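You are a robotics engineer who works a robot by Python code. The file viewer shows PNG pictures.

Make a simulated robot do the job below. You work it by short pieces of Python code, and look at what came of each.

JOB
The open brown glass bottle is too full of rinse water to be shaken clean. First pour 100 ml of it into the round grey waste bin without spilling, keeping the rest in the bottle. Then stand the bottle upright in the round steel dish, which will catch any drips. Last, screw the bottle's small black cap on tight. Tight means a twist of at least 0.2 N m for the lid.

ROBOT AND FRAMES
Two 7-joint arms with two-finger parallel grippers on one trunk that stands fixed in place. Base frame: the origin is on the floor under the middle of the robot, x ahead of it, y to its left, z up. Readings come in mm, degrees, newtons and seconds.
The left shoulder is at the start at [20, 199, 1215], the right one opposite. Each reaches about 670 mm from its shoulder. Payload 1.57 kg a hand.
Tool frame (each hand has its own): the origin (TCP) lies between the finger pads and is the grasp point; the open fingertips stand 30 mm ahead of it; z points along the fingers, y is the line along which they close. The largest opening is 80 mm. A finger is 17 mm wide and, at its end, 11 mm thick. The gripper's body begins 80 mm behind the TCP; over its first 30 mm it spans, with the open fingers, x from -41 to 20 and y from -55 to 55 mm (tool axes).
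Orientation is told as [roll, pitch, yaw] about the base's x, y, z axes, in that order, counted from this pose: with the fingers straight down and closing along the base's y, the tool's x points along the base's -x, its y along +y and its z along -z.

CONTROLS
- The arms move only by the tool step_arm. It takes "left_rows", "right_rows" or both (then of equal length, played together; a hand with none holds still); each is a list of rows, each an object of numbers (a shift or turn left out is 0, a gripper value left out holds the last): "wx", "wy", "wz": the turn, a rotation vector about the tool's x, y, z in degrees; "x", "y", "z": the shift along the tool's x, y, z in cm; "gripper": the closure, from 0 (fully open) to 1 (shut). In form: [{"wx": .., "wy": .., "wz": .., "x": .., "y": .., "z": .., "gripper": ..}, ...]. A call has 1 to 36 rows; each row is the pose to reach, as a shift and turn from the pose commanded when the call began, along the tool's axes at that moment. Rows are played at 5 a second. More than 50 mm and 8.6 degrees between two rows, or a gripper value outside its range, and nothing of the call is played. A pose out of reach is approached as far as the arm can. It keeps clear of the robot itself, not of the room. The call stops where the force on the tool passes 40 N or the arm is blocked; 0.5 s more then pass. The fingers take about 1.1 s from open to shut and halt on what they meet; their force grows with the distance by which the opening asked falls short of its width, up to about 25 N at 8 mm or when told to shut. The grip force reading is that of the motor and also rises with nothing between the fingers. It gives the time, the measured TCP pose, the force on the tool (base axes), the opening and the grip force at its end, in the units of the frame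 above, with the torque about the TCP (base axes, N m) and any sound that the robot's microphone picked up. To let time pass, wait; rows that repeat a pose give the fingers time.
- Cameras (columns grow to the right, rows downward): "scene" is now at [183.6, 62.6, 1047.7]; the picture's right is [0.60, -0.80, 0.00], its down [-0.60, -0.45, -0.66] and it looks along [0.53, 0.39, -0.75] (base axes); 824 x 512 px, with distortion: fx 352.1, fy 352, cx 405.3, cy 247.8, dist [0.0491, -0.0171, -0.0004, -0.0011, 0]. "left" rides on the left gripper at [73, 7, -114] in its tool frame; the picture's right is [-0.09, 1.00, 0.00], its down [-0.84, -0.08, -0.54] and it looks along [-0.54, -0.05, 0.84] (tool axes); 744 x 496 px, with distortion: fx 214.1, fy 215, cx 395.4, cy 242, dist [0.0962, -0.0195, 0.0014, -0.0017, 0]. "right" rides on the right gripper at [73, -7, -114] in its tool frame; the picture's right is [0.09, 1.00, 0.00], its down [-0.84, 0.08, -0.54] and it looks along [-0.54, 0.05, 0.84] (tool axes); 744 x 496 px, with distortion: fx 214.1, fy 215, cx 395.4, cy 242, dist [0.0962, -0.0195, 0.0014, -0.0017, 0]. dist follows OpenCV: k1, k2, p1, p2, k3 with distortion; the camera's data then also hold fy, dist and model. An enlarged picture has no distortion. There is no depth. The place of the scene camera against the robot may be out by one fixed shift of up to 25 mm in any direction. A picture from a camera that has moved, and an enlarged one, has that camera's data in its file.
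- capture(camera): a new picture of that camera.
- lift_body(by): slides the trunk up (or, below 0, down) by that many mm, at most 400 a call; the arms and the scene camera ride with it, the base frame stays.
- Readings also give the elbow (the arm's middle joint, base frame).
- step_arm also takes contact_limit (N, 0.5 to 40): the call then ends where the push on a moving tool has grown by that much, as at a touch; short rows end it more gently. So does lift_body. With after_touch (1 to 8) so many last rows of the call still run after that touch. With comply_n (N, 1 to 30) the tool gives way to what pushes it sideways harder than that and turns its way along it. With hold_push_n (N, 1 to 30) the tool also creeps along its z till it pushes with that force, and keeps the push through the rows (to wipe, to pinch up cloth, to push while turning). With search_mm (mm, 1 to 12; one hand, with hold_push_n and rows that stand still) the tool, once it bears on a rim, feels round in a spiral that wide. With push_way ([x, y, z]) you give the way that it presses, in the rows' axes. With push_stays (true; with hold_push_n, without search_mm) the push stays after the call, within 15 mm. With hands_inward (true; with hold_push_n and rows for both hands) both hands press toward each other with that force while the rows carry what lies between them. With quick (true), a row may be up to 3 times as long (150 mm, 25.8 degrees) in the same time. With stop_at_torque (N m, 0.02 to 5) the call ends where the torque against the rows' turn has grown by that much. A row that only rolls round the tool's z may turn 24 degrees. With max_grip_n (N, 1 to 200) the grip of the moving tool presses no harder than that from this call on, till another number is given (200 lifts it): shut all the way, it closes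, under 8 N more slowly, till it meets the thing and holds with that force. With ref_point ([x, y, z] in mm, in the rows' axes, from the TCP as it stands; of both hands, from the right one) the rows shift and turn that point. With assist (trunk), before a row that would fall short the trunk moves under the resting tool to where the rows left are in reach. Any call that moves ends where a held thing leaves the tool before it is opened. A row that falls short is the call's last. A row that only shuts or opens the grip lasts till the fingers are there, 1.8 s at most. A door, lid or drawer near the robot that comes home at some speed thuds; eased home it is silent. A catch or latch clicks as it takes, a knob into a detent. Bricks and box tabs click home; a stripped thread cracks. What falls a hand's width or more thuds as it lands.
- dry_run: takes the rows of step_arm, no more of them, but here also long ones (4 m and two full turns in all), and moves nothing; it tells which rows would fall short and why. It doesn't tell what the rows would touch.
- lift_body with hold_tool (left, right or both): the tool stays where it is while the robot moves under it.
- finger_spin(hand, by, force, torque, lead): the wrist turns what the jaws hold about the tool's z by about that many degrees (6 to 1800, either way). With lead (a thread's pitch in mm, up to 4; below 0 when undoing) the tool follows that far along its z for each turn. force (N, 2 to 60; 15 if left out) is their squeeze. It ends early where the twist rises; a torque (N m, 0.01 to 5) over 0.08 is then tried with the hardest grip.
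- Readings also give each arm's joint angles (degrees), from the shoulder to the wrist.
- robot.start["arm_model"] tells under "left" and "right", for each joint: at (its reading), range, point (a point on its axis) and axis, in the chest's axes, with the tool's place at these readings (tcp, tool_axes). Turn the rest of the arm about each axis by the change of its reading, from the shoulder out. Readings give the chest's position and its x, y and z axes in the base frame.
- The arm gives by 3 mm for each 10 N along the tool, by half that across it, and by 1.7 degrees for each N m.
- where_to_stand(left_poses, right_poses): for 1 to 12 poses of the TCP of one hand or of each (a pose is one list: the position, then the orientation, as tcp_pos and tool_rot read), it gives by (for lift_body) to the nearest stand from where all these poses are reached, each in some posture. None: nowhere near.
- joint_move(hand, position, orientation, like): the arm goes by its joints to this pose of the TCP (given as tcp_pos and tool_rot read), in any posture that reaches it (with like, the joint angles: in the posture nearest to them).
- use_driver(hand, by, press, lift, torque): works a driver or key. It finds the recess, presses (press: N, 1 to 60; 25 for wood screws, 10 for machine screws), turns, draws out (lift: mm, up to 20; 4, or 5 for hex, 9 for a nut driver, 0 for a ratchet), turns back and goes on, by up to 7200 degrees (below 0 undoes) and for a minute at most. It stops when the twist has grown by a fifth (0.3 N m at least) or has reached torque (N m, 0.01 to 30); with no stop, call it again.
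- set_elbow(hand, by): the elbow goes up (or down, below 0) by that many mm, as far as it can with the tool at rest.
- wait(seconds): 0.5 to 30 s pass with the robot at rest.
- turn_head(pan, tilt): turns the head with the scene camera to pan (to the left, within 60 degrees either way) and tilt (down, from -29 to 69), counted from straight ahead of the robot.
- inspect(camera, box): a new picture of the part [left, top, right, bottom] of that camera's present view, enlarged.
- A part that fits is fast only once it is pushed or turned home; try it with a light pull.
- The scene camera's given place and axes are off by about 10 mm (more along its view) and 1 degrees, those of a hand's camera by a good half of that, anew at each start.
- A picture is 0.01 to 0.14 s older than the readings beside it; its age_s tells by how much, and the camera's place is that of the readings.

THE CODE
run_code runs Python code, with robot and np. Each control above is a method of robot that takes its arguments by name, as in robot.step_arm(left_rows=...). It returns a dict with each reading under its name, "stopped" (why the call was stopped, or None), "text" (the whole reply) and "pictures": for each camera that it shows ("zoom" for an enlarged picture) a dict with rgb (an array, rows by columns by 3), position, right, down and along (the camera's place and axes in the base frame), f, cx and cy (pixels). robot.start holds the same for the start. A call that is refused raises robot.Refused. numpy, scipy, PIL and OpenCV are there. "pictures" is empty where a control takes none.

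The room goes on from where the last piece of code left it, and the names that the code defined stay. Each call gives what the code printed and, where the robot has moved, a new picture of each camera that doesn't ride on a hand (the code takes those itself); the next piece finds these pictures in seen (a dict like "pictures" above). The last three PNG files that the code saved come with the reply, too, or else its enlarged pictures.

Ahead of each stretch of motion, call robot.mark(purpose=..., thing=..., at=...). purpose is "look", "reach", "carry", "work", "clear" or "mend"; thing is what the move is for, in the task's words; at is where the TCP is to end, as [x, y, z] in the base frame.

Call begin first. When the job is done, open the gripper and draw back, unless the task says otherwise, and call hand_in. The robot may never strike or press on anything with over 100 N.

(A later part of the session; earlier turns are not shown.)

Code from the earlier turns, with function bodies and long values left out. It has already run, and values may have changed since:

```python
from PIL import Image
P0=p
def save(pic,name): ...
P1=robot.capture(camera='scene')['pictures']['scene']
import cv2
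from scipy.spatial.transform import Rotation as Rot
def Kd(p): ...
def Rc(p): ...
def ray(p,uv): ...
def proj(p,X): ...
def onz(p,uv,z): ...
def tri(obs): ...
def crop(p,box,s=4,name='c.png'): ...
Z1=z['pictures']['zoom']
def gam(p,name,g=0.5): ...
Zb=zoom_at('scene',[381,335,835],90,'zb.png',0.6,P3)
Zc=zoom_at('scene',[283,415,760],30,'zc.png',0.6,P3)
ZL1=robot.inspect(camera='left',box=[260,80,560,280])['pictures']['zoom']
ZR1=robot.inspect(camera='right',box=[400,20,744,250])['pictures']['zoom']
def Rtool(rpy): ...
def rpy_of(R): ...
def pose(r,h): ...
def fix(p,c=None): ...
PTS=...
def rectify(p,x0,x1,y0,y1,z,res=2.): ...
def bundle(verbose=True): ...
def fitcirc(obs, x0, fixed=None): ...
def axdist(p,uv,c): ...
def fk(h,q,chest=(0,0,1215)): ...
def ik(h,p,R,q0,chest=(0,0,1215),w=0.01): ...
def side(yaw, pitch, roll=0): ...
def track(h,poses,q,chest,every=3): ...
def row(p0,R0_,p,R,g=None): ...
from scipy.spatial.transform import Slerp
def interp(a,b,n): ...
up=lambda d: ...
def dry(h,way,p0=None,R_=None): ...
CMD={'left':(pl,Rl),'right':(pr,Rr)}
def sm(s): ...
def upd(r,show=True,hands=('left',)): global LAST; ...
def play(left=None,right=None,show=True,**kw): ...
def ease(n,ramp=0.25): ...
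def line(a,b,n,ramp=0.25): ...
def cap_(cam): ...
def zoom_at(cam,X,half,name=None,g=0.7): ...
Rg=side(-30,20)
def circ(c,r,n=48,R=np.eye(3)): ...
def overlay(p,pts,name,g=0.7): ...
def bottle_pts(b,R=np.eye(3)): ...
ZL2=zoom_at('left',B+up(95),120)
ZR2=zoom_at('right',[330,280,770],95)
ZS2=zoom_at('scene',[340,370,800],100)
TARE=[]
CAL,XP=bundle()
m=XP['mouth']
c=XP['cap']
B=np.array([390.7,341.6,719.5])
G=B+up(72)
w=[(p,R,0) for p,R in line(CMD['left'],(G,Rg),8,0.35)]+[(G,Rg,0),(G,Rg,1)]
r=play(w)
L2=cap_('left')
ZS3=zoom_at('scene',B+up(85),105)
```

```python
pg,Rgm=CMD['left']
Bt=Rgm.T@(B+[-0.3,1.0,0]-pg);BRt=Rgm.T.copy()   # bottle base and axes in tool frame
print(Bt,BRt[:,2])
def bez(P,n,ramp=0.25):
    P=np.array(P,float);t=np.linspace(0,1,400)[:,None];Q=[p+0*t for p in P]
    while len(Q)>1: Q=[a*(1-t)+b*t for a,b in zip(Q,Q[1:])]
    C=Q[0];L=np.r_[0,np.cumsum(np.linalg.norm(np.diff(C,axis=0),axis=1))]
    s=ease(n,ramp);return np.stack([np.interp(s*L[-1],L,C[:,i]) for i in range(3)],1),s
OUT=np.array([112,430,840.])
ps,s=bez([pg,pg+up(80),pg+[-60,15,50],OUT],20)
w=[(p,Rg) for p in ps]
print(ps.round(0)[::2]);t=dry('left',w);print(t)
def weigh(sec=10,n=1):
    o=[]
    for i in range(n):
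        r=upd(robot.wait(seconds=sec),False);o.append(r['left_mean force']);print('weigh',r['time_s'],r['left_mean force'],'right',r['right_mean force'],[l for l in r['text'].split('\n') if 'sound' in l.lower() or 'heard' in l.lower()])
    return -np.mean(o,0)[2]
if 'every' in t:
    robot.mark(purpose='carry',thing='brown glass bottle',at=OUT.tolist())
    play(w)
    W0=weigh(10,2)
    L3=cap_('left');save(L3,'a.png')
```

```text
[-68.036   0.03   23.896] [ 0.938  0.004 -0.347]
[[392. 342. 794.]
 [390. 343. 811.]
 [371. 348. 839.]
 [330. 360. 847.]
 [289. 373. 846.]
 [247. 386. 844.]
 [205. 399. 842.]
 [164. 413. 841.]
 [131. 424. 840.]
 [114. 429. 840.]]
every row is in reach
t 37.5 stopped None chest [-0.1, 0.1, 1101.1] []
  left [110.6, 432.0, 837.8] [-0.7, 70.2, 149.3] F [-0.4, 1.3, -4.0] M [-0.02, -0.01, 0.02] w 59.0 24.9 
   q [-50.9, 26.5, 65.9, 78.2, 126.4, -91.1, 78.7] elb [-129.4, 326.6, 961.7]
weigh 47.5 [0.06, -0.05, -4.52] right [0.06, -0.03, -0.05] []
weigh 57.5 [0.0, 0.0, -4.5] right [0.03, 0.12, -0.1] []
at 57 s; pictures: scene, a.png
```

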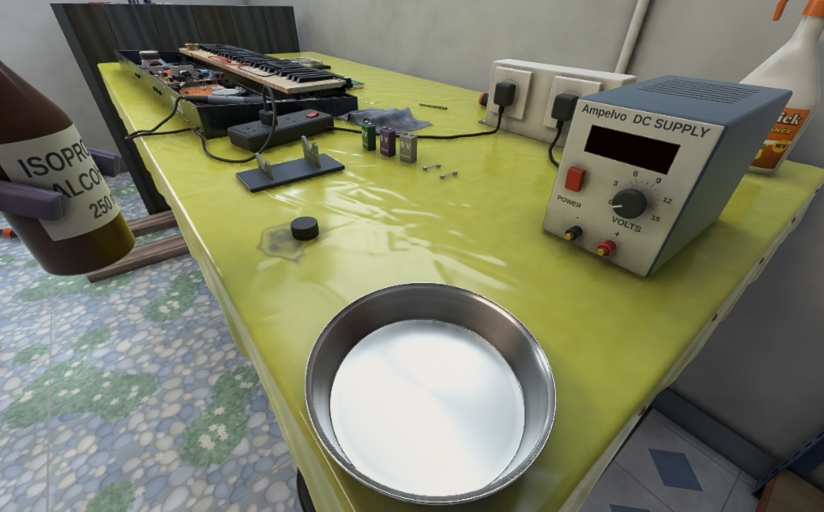

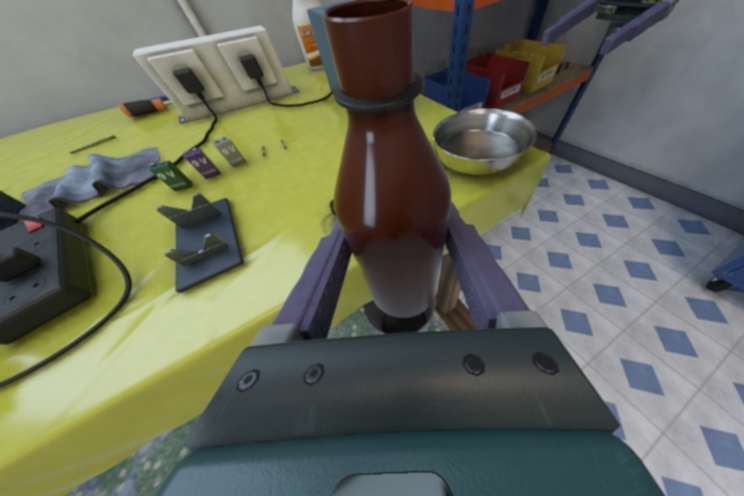

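```python
robot.mark(purpose='carry',thing='brown glass bottle',at=[111,432,438])
upd(robot.turn_head(pan=25,tilt=69),False)
upd(robot.lift_body(by=-400),hands=('left','right'))
L4=cap_('left');R4=cap_('right');gam(L4,'a.png',0.7);gam(R4,'b.png',0.7)
```

```text
t 64.2 stopped None chest [0.4, -0.2, 699.4] []
  left [110.8, 431.5, 439.1] [-0.6, 70.2, 149.4] F [-0.3, 0.3, -4.0] M [0.01, -0.04, 0.01] w 59.0 25.0 
   q [-50.6, 26.5, 65.9, 78.0, 126.1, -91.3, 78.6] elb [-131.3, 328.1, 563.4]
  right [275.3, -13.1, 430.7] [-0.2, 80.1, -90.2] F [-0.1, 1.0, -0.7] M [0.05, -0.02, 0.01] w 79.9 0.0 
   q [20.3, 41.9, -50.5, 95.8, -50.8, 48.5, -96.0] elb [104.0, -343.9, 526.9]
at 64 s; pictures: scene, a.png, b.png
```

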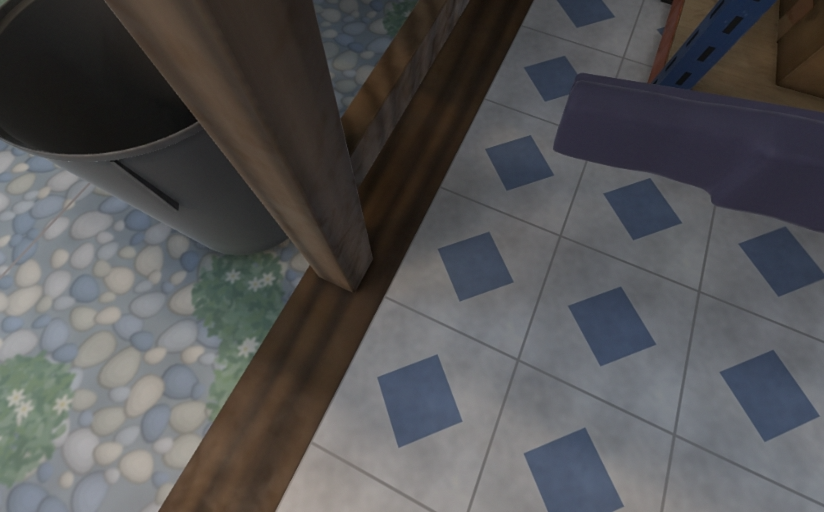

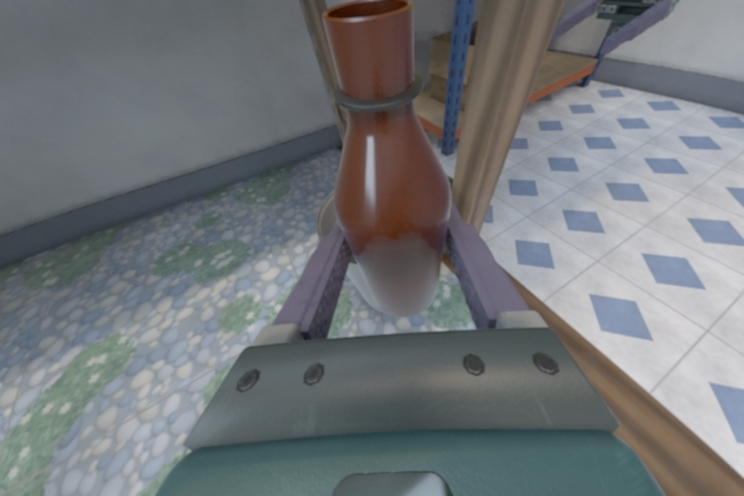

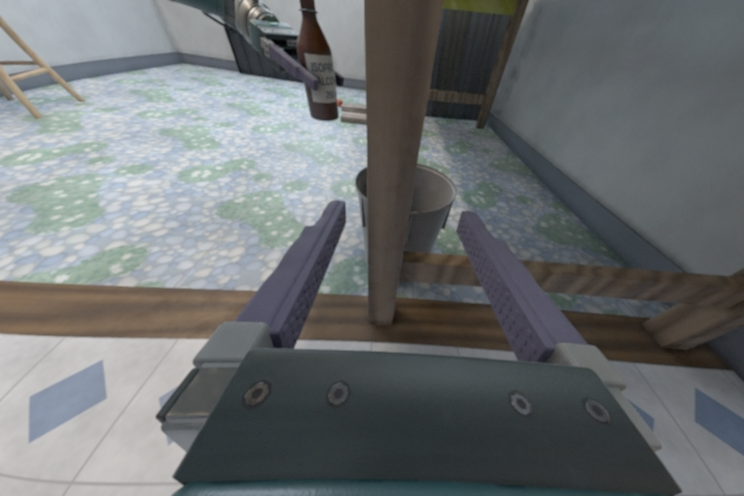

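```python
P5=cap_('scene')
robot.mark(purpose='look',thing='round grey waste bin',at=[111,432,439])
upd(robot.turn_head(pan=60,tilt=40),False)
P6=cap_('scene');gam(P6,'a.png',0.6)
ZB1=zoom_at('scene',[300,360,250],130,'b.png',0.5)
ZB2=zoom_at('right',[300,360,250],55,'c.png',0.6)
```

```text
at 66 s; pictures: scene, a.png, b.png, c.png
```

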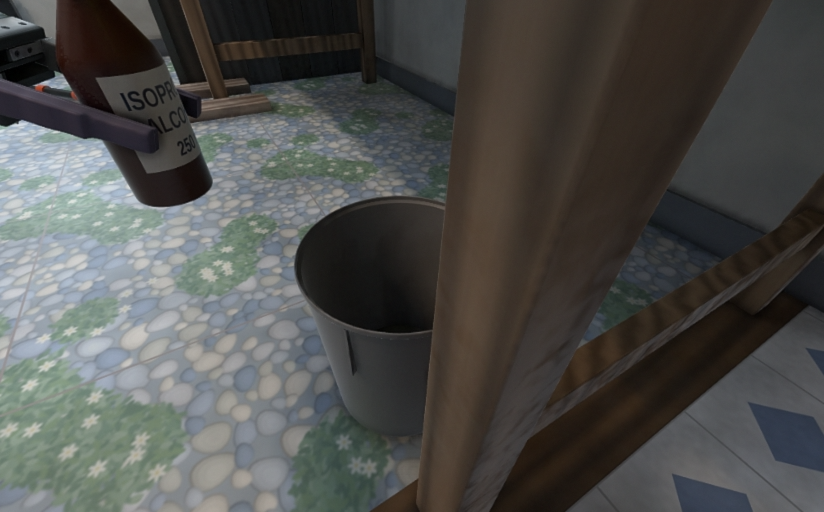

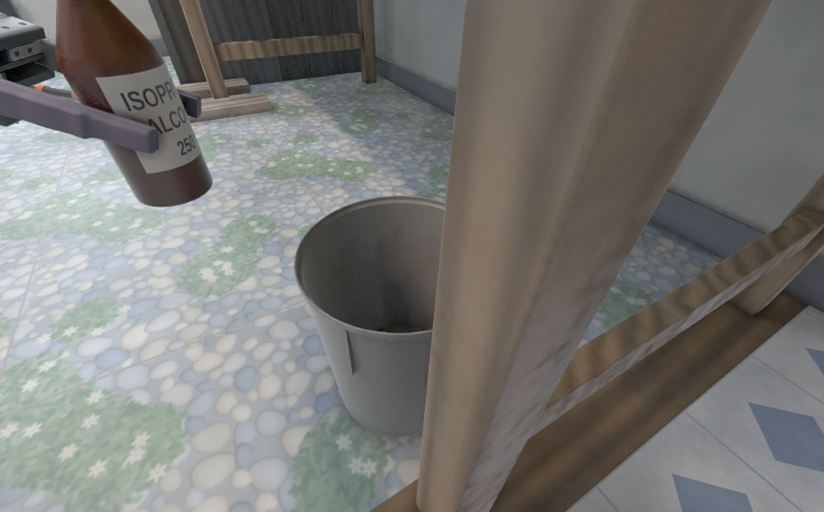

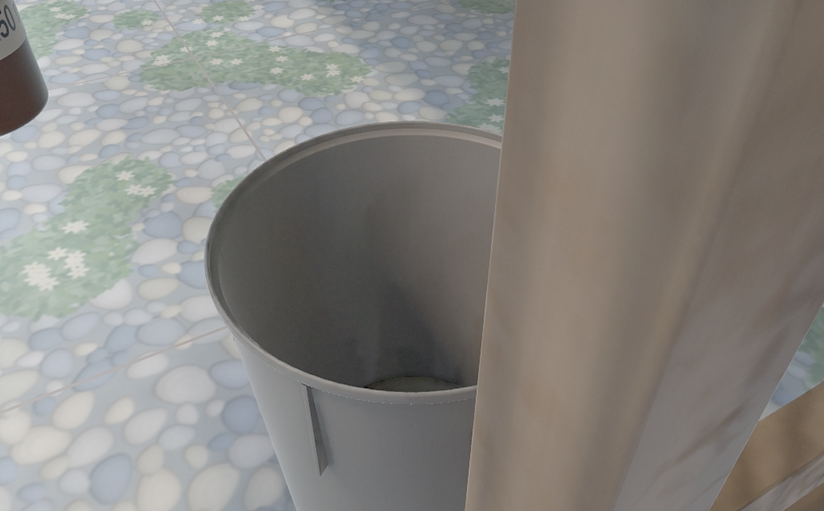

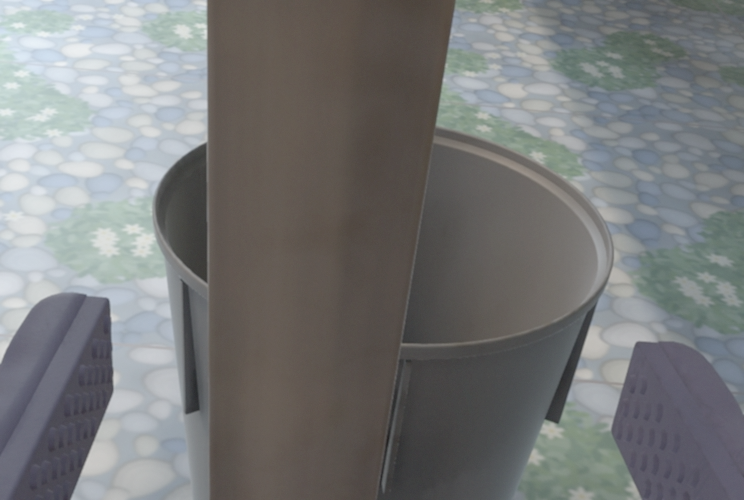

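```python
BIN,e=fitcirc([(Z1,[(298,122),(290,165),(291,210),(303,258)]),(ZB1,[(205,260),(222,200),(290,148),(400,121),(495,134),(240,338),(310,381),(400,398),(470,392)]),(ZB2,[(153,212),(175,163),(205,143),(440,127),(530,158),(590,200),(613,255),(570,322),(480,346),(410,349)])],[296,357,271,116]);print(BIN,e)
prof=np.array([(3,28.5),(103,28.5),(112,25.7),(124,19.8),(137,12.7),(141,10.7),(167,10.7)])
gx=np.arange(-29,29.1,1.);gz=np.arange(3.5,167,1.)
GX,GY,GZ=np.meshgrid(gx,gx,gz,indexing='ij');ins=np.hypot(GX,GY)<=np.interp(GZ,prof[:,0],prof[:,1]);VX,VZ=GX[ins],GZ[ins]
def keep(th):
    t=np.radians(th);return (((VZ-167)*np.cos(t)-(VX-10.7)*np.sin(t))<0).sum()/1000
print([(t,round(keep(t))) for t in (0,30,45,55,60,65,70,72,74,76,78,80,82,84,86,88,90,95,100)])
overlay(ZB1,[circ(BIN[:3],BIN[3])],'a.png',0.5)
```

```text
[302.6 362.7 268.6 119.9] 1.73
[(0, 318), (30, 316), (45, 314), (55, 313), (60, 309), (65, 300), (70, 284), (72, 275), (74, 263), (76, 247), (78, 227), (80, 204), (82, 179), (84, 154), (86, 128), (88, 103), (90, 80), (95, 28), (100, 4)]
at 66 s; pictures: a.png
```

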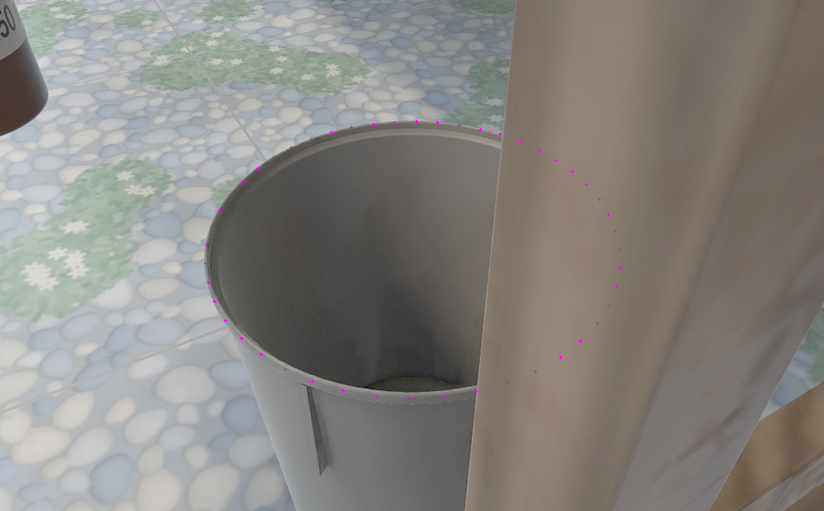

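```python
AL=np.radians(-15);AX=np.array([np.cos(AL),np.sin(AL),0]);DIRP=np.cross(AX,[0,0,1.])
Rup=Rgm.copy()                       # tool axes with the bottle upright
LIPt=Bt+BRt@(up(167)+DIRP*11.5)
def pour_pose(th):
    R=Rot.from_rotvec(AX*np.radians(th)).as_matrix()@Rup
    zl=np.interp(th,[0,30,45,60,70,78,84,100],[500,460,428,394,369,353,346,346])
    return np.array([BIN[0],BIN[1],zl])-8*DIRP-R@LIPt,R
def tilt_now(): 
    p,R=CMD['left'];return round(float(np.degrees(np.arccos((R@BRt[:,2])[2]))),2),(p+R@LIPt).round(0)
p0,R_0=CMD['left'];l0=p0+R_0@LIPt;pe,Re=pour_pose(50);le=pe+Re@LIPt
w=[]
for s in ease(24,0.2):
    th=50*np.clip((s-0.35)/0.65,0,1)**1.3
    R=Rot.from_rotvec(AX*np.radians(th)).as_matrix()@Slerp([0,1],Rot.from_matrix([R_0,Rup]))(s).as_matrix()
    u=1-(1-s)**2
    lip=l0+(le-l0)*u;p=lip-R@LIPt;p[2]=p0[2]+(pe[2]-p0[2])*s
    w.append((p,R))
    low=np.vstack(bottle_pts(p+R@Bt,R@BRt))[:,2].min()
    print(round(th),p.round(0),'lip off',np.linalg.norm(lip[:2]-BIN[:2]).round(0),'low',round(low))
t=dry('left',w+[pour_pose(a) for a in (60,70,80,90,100)]);print(t)
```

```text
0 [113. 431. 438.] lip off 203.0 low 367
0 [119. 429. 437.] lip off 197.0 low 366
0 [130. 427. 435.] lip off 186.0 low 364
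0 [144. 423. 432.] lip off 171.0 low 361
0 [161. 419. 429.] lip off 154.0 low 357
0 [178. 414. 425.] lip off 136.0 low 353
0 [195. 410. 421.] lip off 119.0 low 349
0 [210. 406. 417.] lip off 103.0 low 346
0 [224. 403. 413.] lip off 89.0 low 342
2 [238. 402. 409.] lip off 75.0 low 337
4 [251. 403. 405.] lip off 63.0 low 332
7 [263. 406. 402.] lip off 52.0 low 327
11 [274. 409. 398.] lip off 42.0 low 322
15 [284. 412. 394.] lip off 33.0 low 317
19 [293. 416. 390.] lip off 25.0 low 313
23 [302. 421. 386.] lip off 19.0 low 309
28 [309. 425. 382.] lip off 14.0 low 305
32 [315. 430. 378.] lip off 11.0 low 302
37 [319. 435. 375.] lip off 9.0 low 300
41 [323. 440. 371.] lip off 8.0 low 298
45 [325. 443. 368.] lip off 8.0 low 297
48 [326. 446. 366.] lip off 8.0 low 296
49 [326. 447. 365.] lip off 8.0 low 296
50 [327. 447. 364.] lip off 8.0 low 296
every row is in reach
at 66 s; pictures: scene
```

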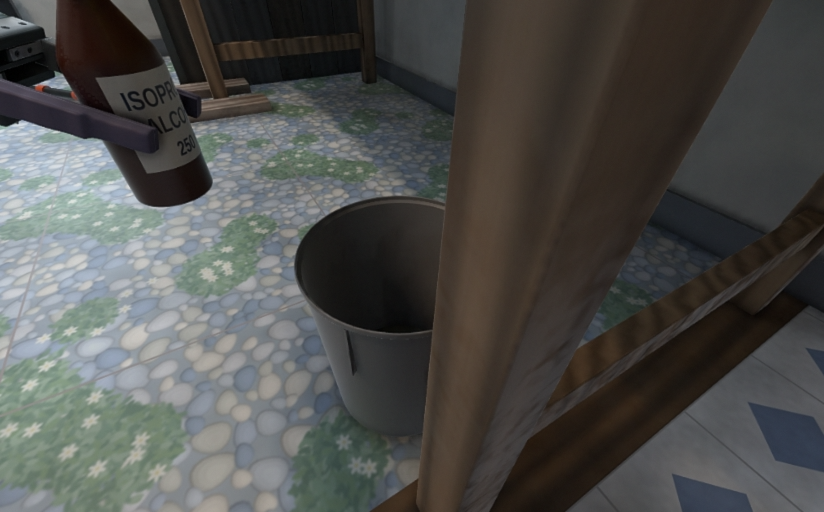

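```python
robot.mark(purpose='carry',thing='brown glass bottle',at=w[-1][0].round().tolist())
play(w);print(tilt_now())
zoom_at('scene',[310,400,370],110,'a.png',0.5);gam(cap_('left'),'b.png',0.6)
W1=weigh(15)
```

```text
t 71.3 stopped None chest [0.1, -0.2, 699.5] []
  left [327.7, 445.9, 365.2] [-60.9, 33.0, 98.7] F [0.0, -0.4, -4.7] M [-0.03, 0.03, -0.04] w 59.0 25.1 
   q [-16.3, 27.4, 39.1, 78.0, 95.5, -49.6, 48.7] elb [-19.1, 325.1, 496.4]
(49.52, array([306., 369., 418.]))
weigh 86.3 [0.05, -0.13, -4.48] right [0.02, 0.0, 0.02] []
at 86 s; pictures: scene, a.png, b.png
```

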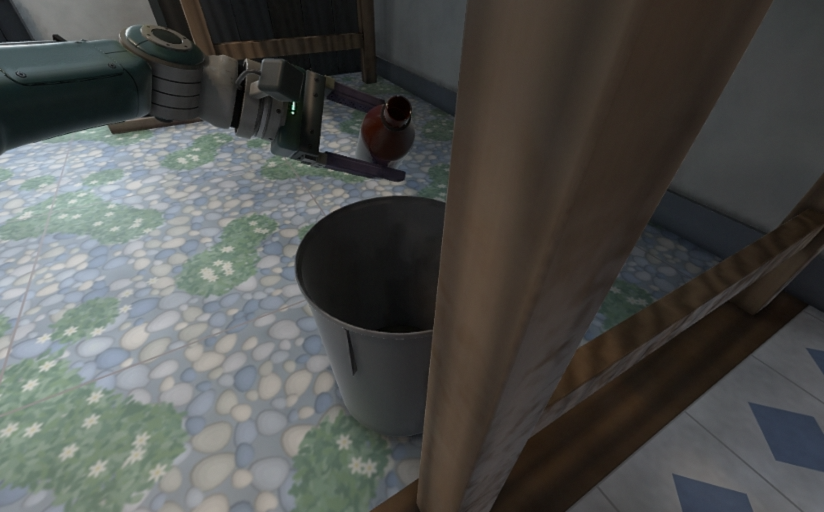

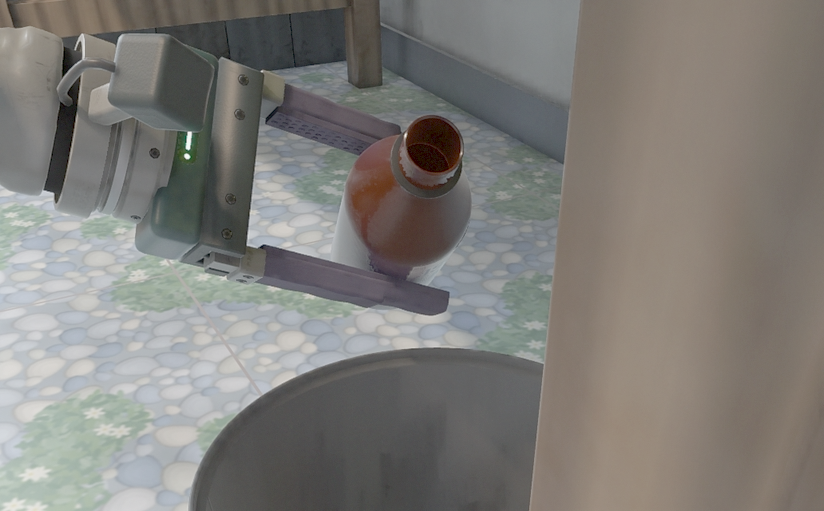

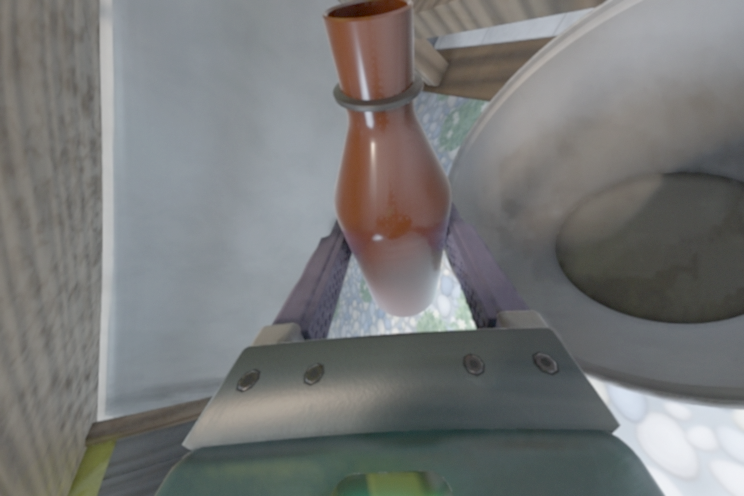

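```python
TH=50
def tilt_to(th,rate=8.,show=True):
    global TH
    a0=tilt_now()[0];n=int(np.clip(np.ceil(abs(th-a0)/rate*5),2,36))
    p0,R_0=CMD['left'];pa,Ra=pour_pose(a0);dw=Rot.from_matrix(R_0@Ra.T).as_rotvec()
    w=[]
    for s in ease(n,0.25):
        p,R=pour_pose(a0+(th-a0)*s);w.append((p+(p0-pa)*(1-s),Rot.from_rotvec(dw*(1-s)).as_matrix()@R))
    r=play(w,show=show);TH=th;print('tilt',tilt_now());return r
def lookpour(k=''):
    lip=tilt_now()[1]
    a=zoom_at('scene',lip-up(45),75,'a%s.png'%k,0.5);b=cap_('left');gam(b,'b%s.png'%k,0.6);return a,b
zoom_at('scene',tilt_now()[1],25,'c.png',0.4)
robot.mark(purpose='work',thing='pour rinse water into the round grey waste bin',at=pour_pose(84)[0].round().tolist())
tilt_to(63,10);lookpour()
print(weigh(4))
```

```text
t 88.2 stopped None chest [0.2, -0.1, 699.5] []
  left [329.1, 457.6, 352.6] [-66.6, 20.2, 95.9] F [0.8, 0.1, -4.2] M [-0.05, 0.01, 0.0] w 59.0 25.1 
   q [-13.8, 23.6, 41.0, 74.7, 95.7, -46.4, 29.9] elb [-13.1, 309.0, 489.4]
tilt (63.29, array([304., 371., 385.]))
weigh 92.2 [-0.04, 0.06, -4.47] right [-0.05, 0.1, 0.13] []
4.47
at 92 s; pictures: scene, c.png, a.png, b.png
```

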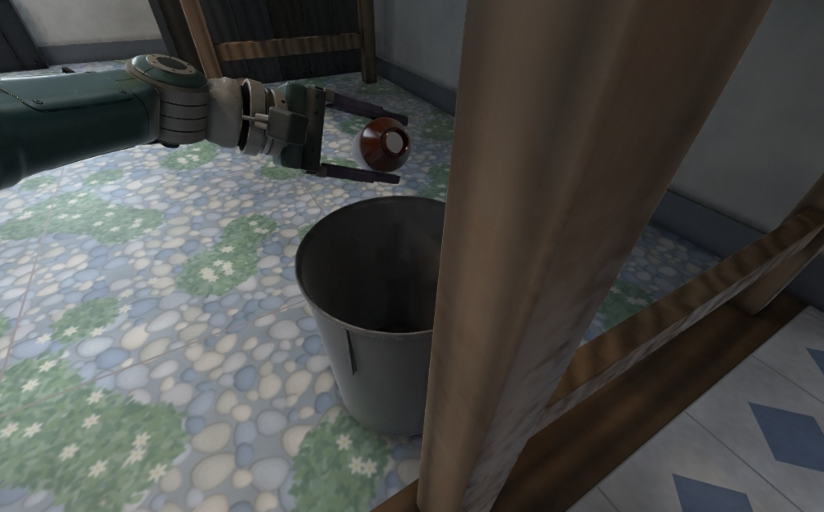

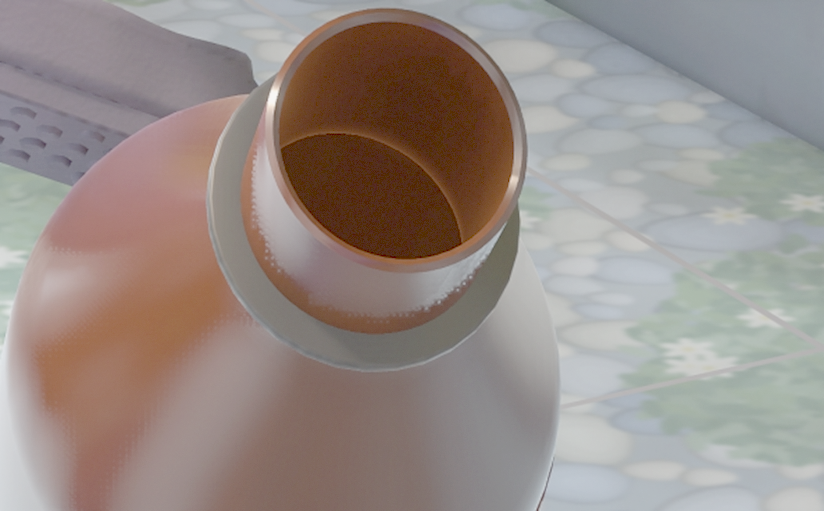

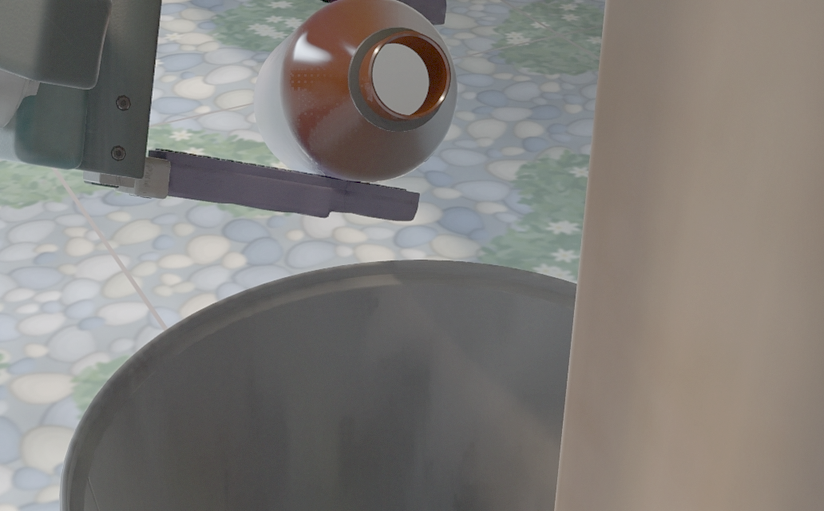

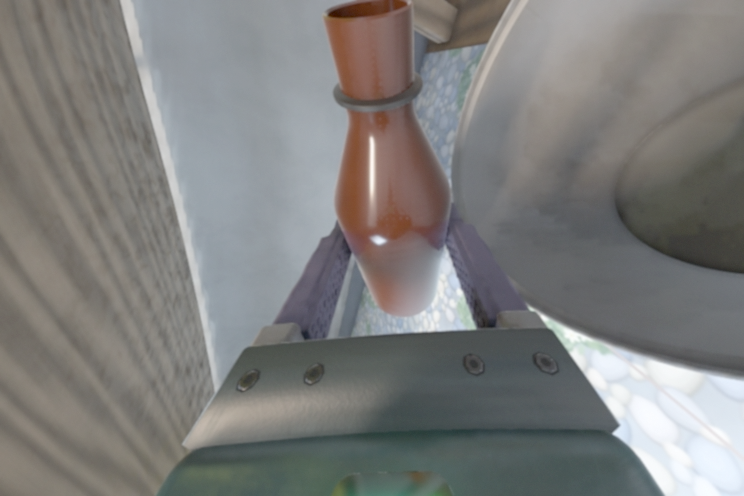

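```python
tilt_to(73,7);lookpour();zoom_at('scene',tilt_now()[1],25,'c.png',0.5)
print(weigh(4))
```

```text
t 94.0 stopped None chest [0.2, -0.2, 699.5] []
  left [329.1, 462.5, 346.9] [-70.4, 11.0, 94.9] F [0.0, 0.1, -4.5] M [-0.03, 0.03, -0.01] w 59.0 24.8 
   q [-11.7, 20.1, 43.1, 72.7, 97.1, -44.8, 14.9] elb [-5.9, 297.9, 481.8]
tilt (73.19, array([303., 372., 363.]))
weigh 98.6 [0.07, -0.13, -4.49] right [0.15, 0.1, -0.07] []
4.49
at 99 s; pictures: scene, a.png, b.png, c.png
```

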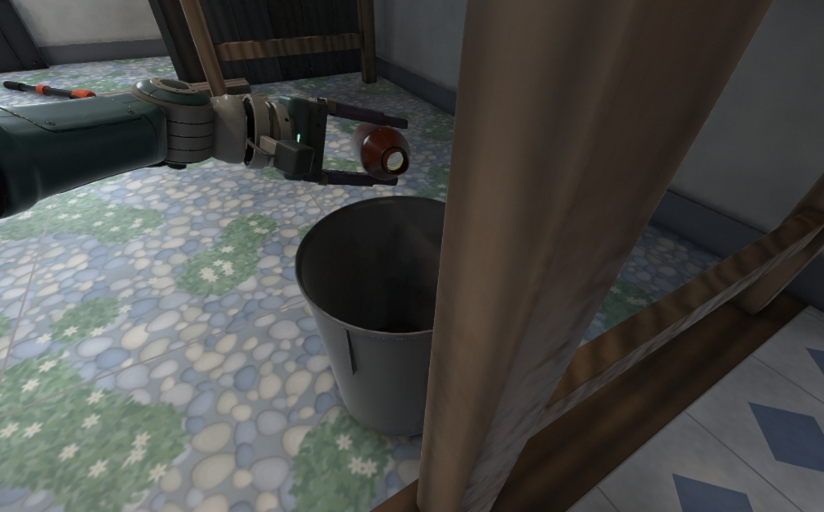

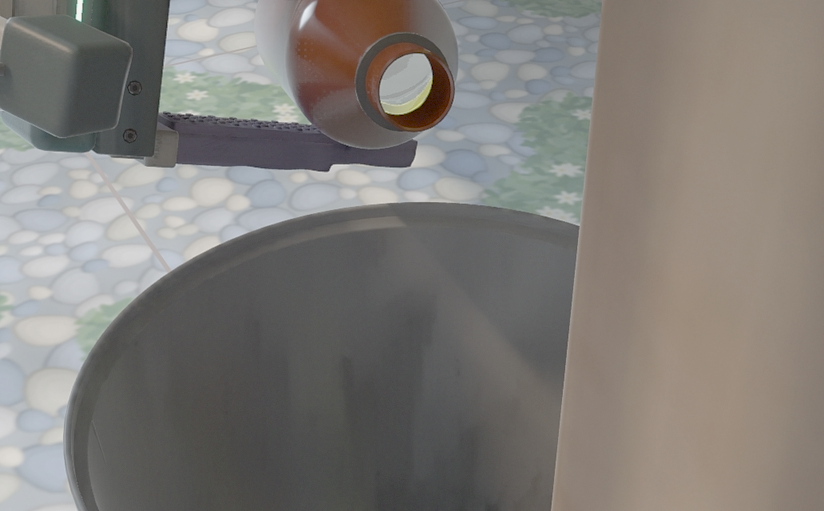

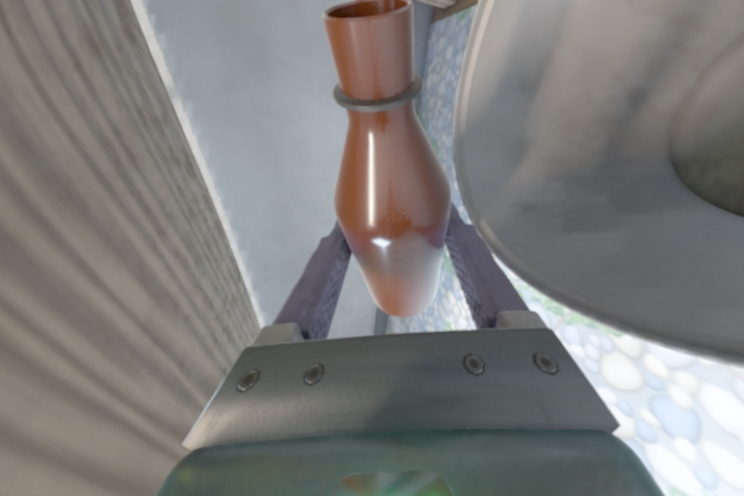

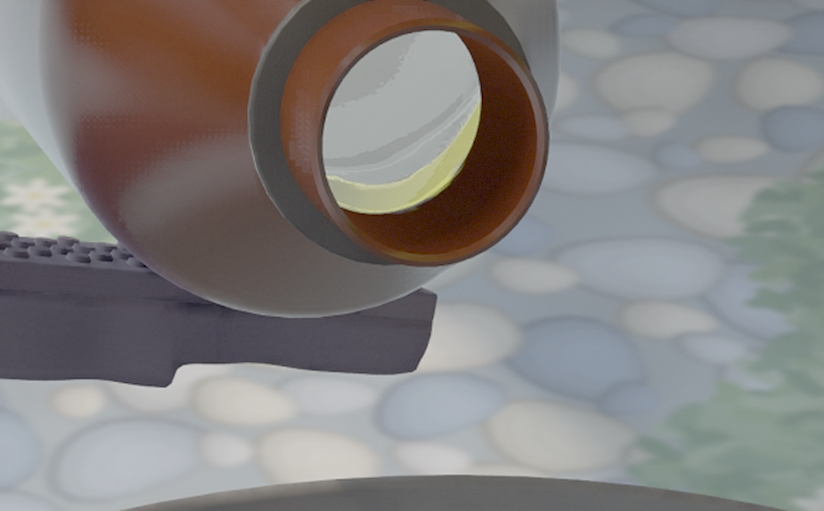

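```python
r=tilt_to(80,4);lookpour();zoom_at('scene',tilt_now()[1],25,'c.png',0.5)
print(weigh(3),weigh(6))
```

```text
t 100.8 stopped None chest [0.1, -0.3, 699.5] []
  left [329.9, 461.3, 346.2] [-72.6, 4.7, 95.0] F [0.4, -0.9, -5.2] M [-0.03, -0.01, 0.02] w 59.0 25.0 
   q [-10.7, 17.3, 44.5, 72.7, 97.6, -43.3, 5.7] elb [-2.6, 288.0, 476.5]
tilt (79.85, array([304., 369., 352.]))
weigh 104.8 [-0.1, -0.03, -4.32] right [-0.07, -0.01, -0.05] []
weigh 110.9 [0.09, 0.01, -4.28] right [0.08, -0.03, -0.01] []
4.32 4.28
at 111 s; pictures: scene, a.png, b.png, c.png
```

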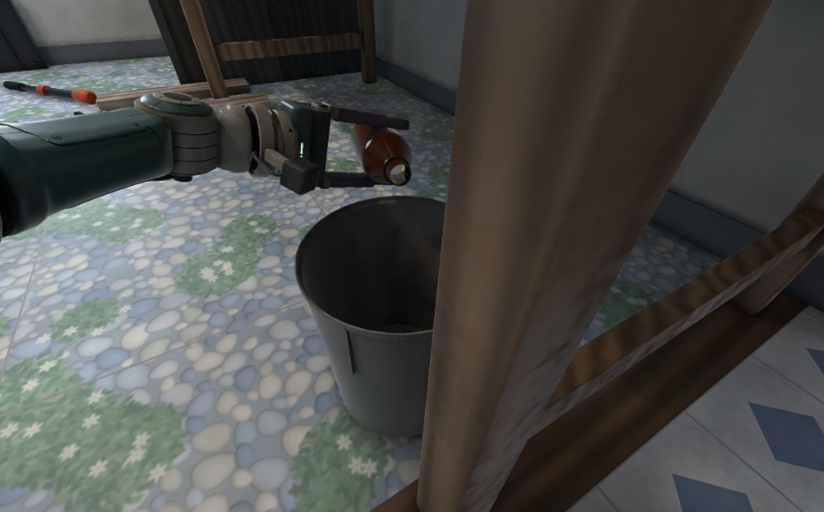

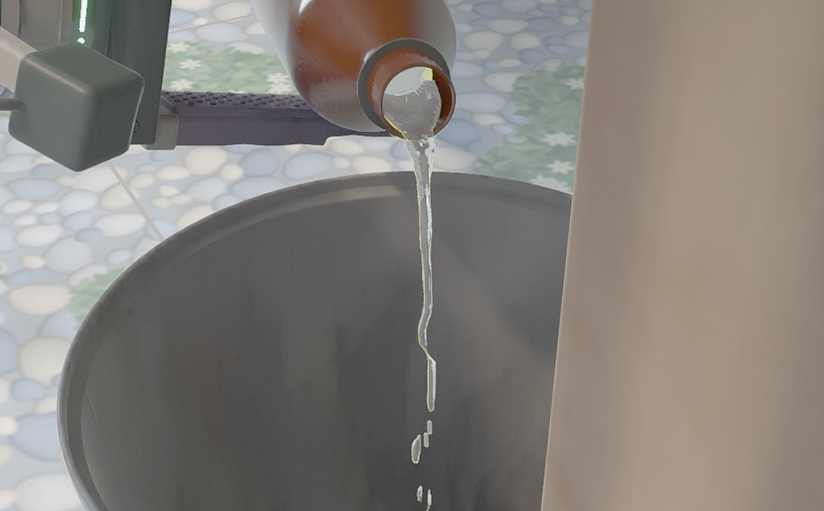

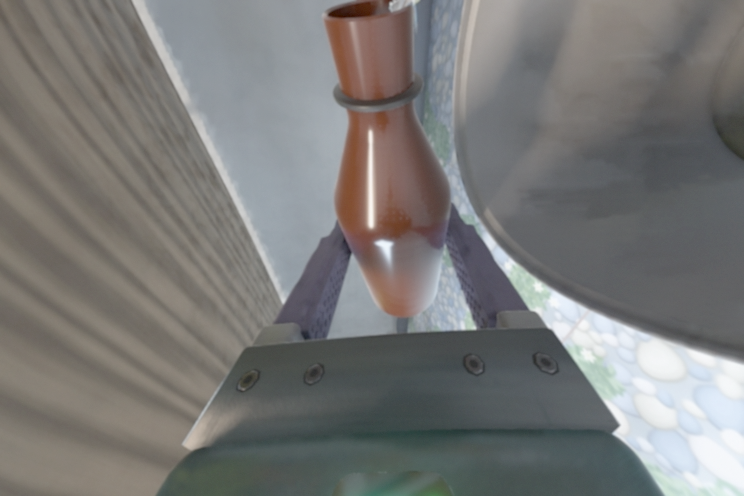

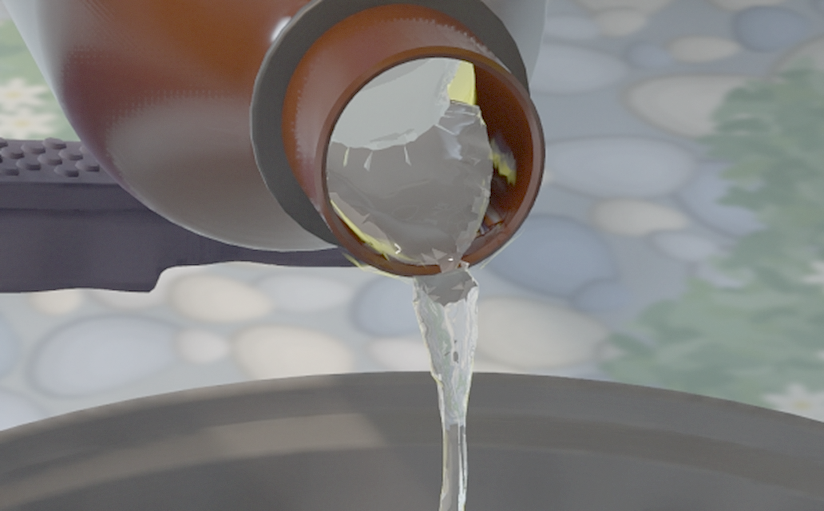

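```python
zoom_at('scene',tilt_now()[1]-up(15),35,'c.png',0.5)
r=tilt_to(84.6,3);zoom_at('scene',tilt_now()[1]-up(100),110,'a.png',0.5)
print(weigh(7));zoom_at('scene',tilt_now()[1]-up(15),35,'b.png',0.5);print(weigh(15));print(tilt_now())
```

```text
t 112.7 stopped None chest [0.3, -0.0, 699.5] []
  left [331.6, 462.1, 347.7] [-74.3, 0.3, 94.6] F [0.0, -0.6, -3.5] M [0.0, 0.0, 0.02] w 59.0 24.5 
   q [-9.9, 15.9, 45.8, 72.4, 98.8, -43.5, -1.4] elb [-0.3, 283.6, 475.4]
tilt (84.57, array([306., 370., 345.]))
weigh 120.0 [0.06, 0.1, -3.78] right [0.02, 0.03, 0.01] []
3.78
weigh 135.4 [0.01, 0.03, -3.7] right [-0.08, -0.07, 0.01] []
3.7
(84.57, array([305., 370., 345.]))
at 135 s; pictures: scene, c.png, a.png, b.png
```

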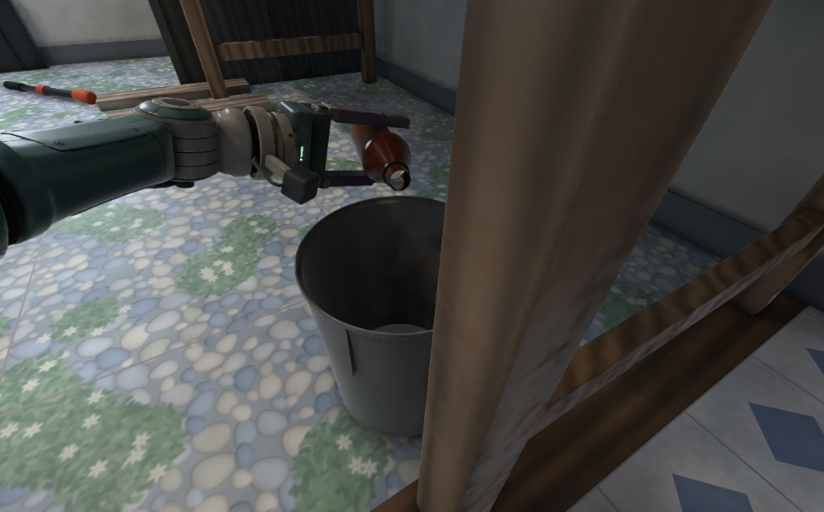

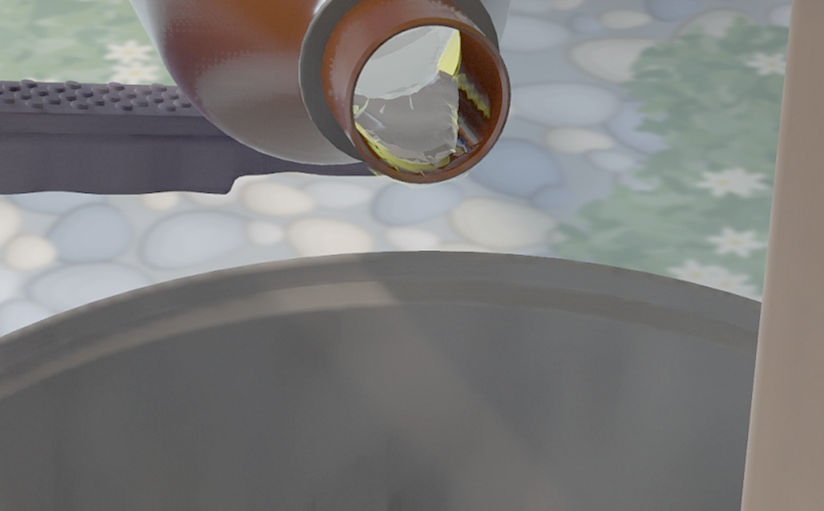

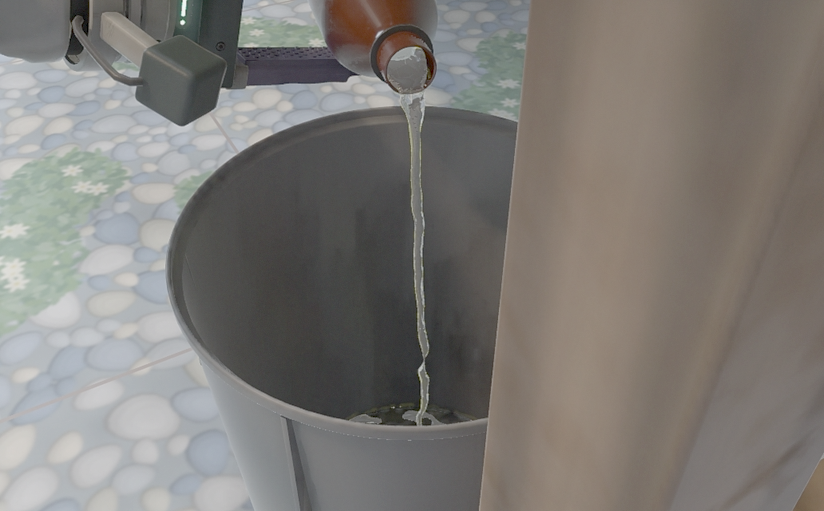

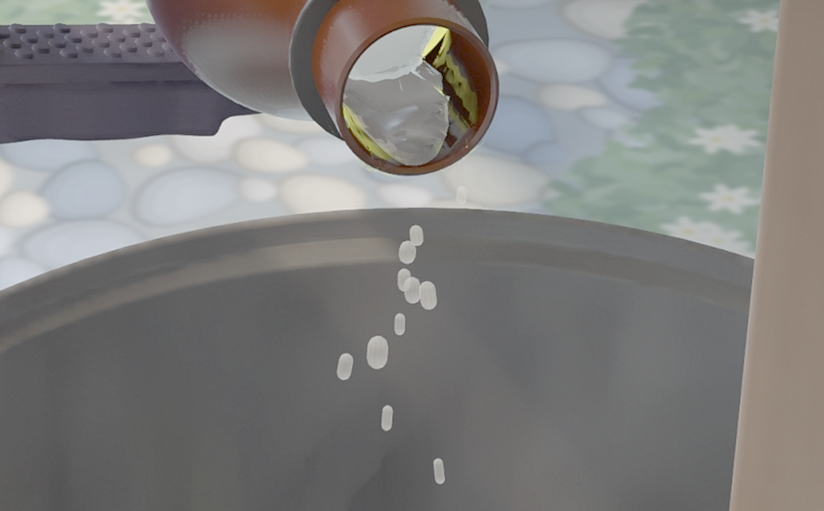

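```python
WB=4.494
def tilt_by(d,n=4):
    p,R=CMD['left'];lip=p+R@LIPt;w=[]
    for s in ease(n,0.3):
        R2=Rot.from_rotvec(AX*np.radians(d*s)).as_matrix()@R;w.append((lip-R2@LIPt,R2))
    play(w);print(tilt_now())
tilt_by(1.5);zoom_at('scene',tilt_now()[1]-up(100),110,'a.png',0.5)
weigh(5);x=weigh(20);print('poured',(WB-x)/9.81*1000,tilt_now());zoom_at('scene',tilt_now()[1]-up(15),35,'b.png',0.5)
```

```text
t 136.3 stopped None chest [0.3, -0.1, 699.5] []
  left [330.3, 462.6, 349.8] [-74.6, -1.2, 94.7] F [-0.1, -0.5, -3.9] M [-0.02, 0.0, 0.01] w 59.0 24.9 
   q [-10.1, 15.6, 46.0, 73.4, 98.5, -43.2, -2.3] elb [-1.8, 282.7, 477.5]
(86.08, array([304., 371., 345.]))
weigh 141.7 [0.02, 0.02, -3.45] right [-0.04, 0.01, -0.03] []
weigh 161.7 [0.04, 0.0, -3.46] right [0.09, 0.0, 0.01] []
poured 105.40265035677878 (86.11, array([305., 371., 345.]))
at 162 s; pictures: scene, a.png, b.png
```

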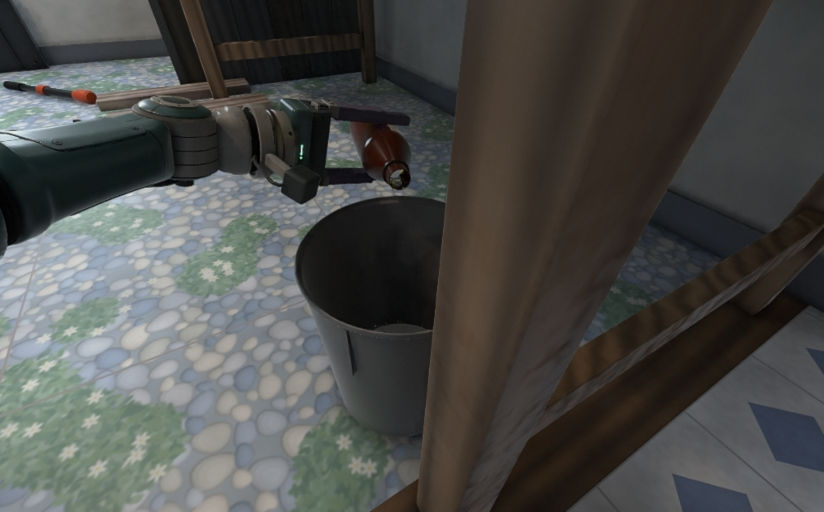

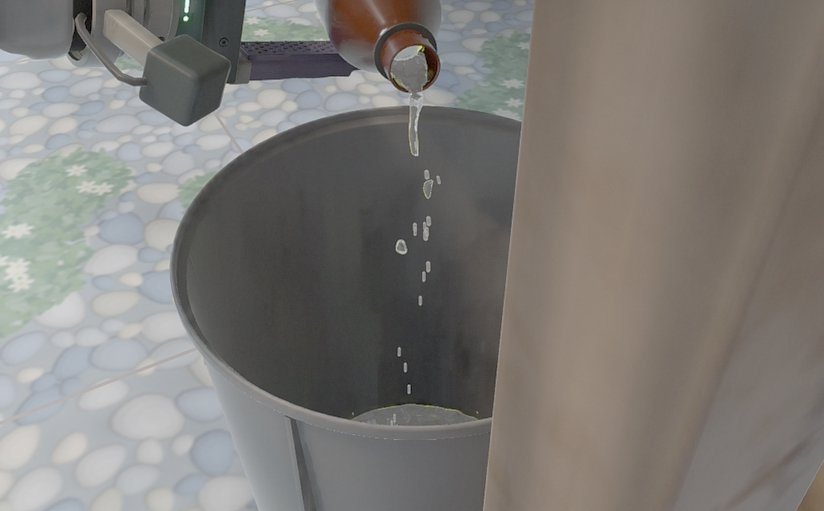

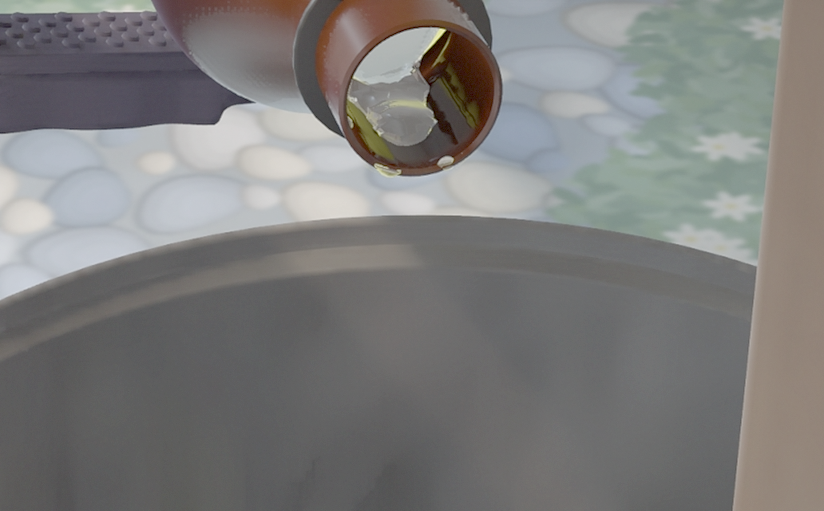

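```python
p0,R_0=CMD['left'];a0=tilt_now()[0]
OUTL=np.array([112,430,439.]);lo=OUTL+Rup@LIPt
pe,Re=pour_pose(50);le=pe+Re@LIPt
dense=[pour_pose(a) for a in np.linspace(a0,50,60)]
for s in np.linspace(1,0,120)[1:]:
    th=50*np.clip((s-0.35)/0.65,0,1)**1.3;R=Rot.from_rotvec(AX*np.radians(th)).as_matrix()@Rup
    lip=lo+(le-lo)*(1-(1-s)**2);p=lip-R@LIPt;p[2]=OUTL[2]+(pe[2]-OUTL[2])*s;dense.append((p,R))
def retime(dense,n,ramp=0.2,k=3.5):
    P=np.array([d[0] for d in dense]);Q=Rot.from_matrix([d[1] for d in dense])
    dl=np.hypot(np.linalg.norm(np.diff(P,axis=0),axis=1),k*np.degrees((Q[1:]*Q[:-1].inv()).magnitude()))+1e-6
    L=np.r_[0,np.cumsum(dl)];L/=L[-1];s=ease(n,ramp);sl=Slerp(L,Q)
    w=[(np.array([np.interp(x,L,P[:,i]) for i in range(3)]),sl(x).as_matrix()) for x in s]
    a=[dense[0]]+w
    print('max step',max(np.linalg.norm(x[0]-y[0]) for x,y in zip(a,a[1:])).round(1),max(np.degrees(Rot.from_matrix(x[1].T@y[1]).magnitude()) for x,y in zip(a,a[1:])).round(1))
    return w
w=retime(dense,24)
t=dry('left',w);print(t)
if 'every' in t:
    robot.mark(purpose='carry',thing='brown glass bottle',at=OUTL.tolist())
    play(w);print(tilt_now());gam(cap_('left'),'a.png',0.7);gam(cap_('right'),'b.png',0.7)
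```

```text
max step 24.6 6.7
every row is in reach
t 166.7 stopped None chest [0.3, -0.0, 699.5] []
  left [115.1, 429.8, 439.9] [0.6, 69.6, 150.7] F [0.2, 0.8, -4.2] M [-0.01, 0.03, -0.01] w 59.0 24.5 
   q [-50.2, 26.1, 66.4, 79.4, 125.0, -90.8, 80.5] elb [-131.2, 327.4, 560.4]
(0.11, array([111., 419., 535.]))
at 167 s; pictures: scene, a.png, b.png
```

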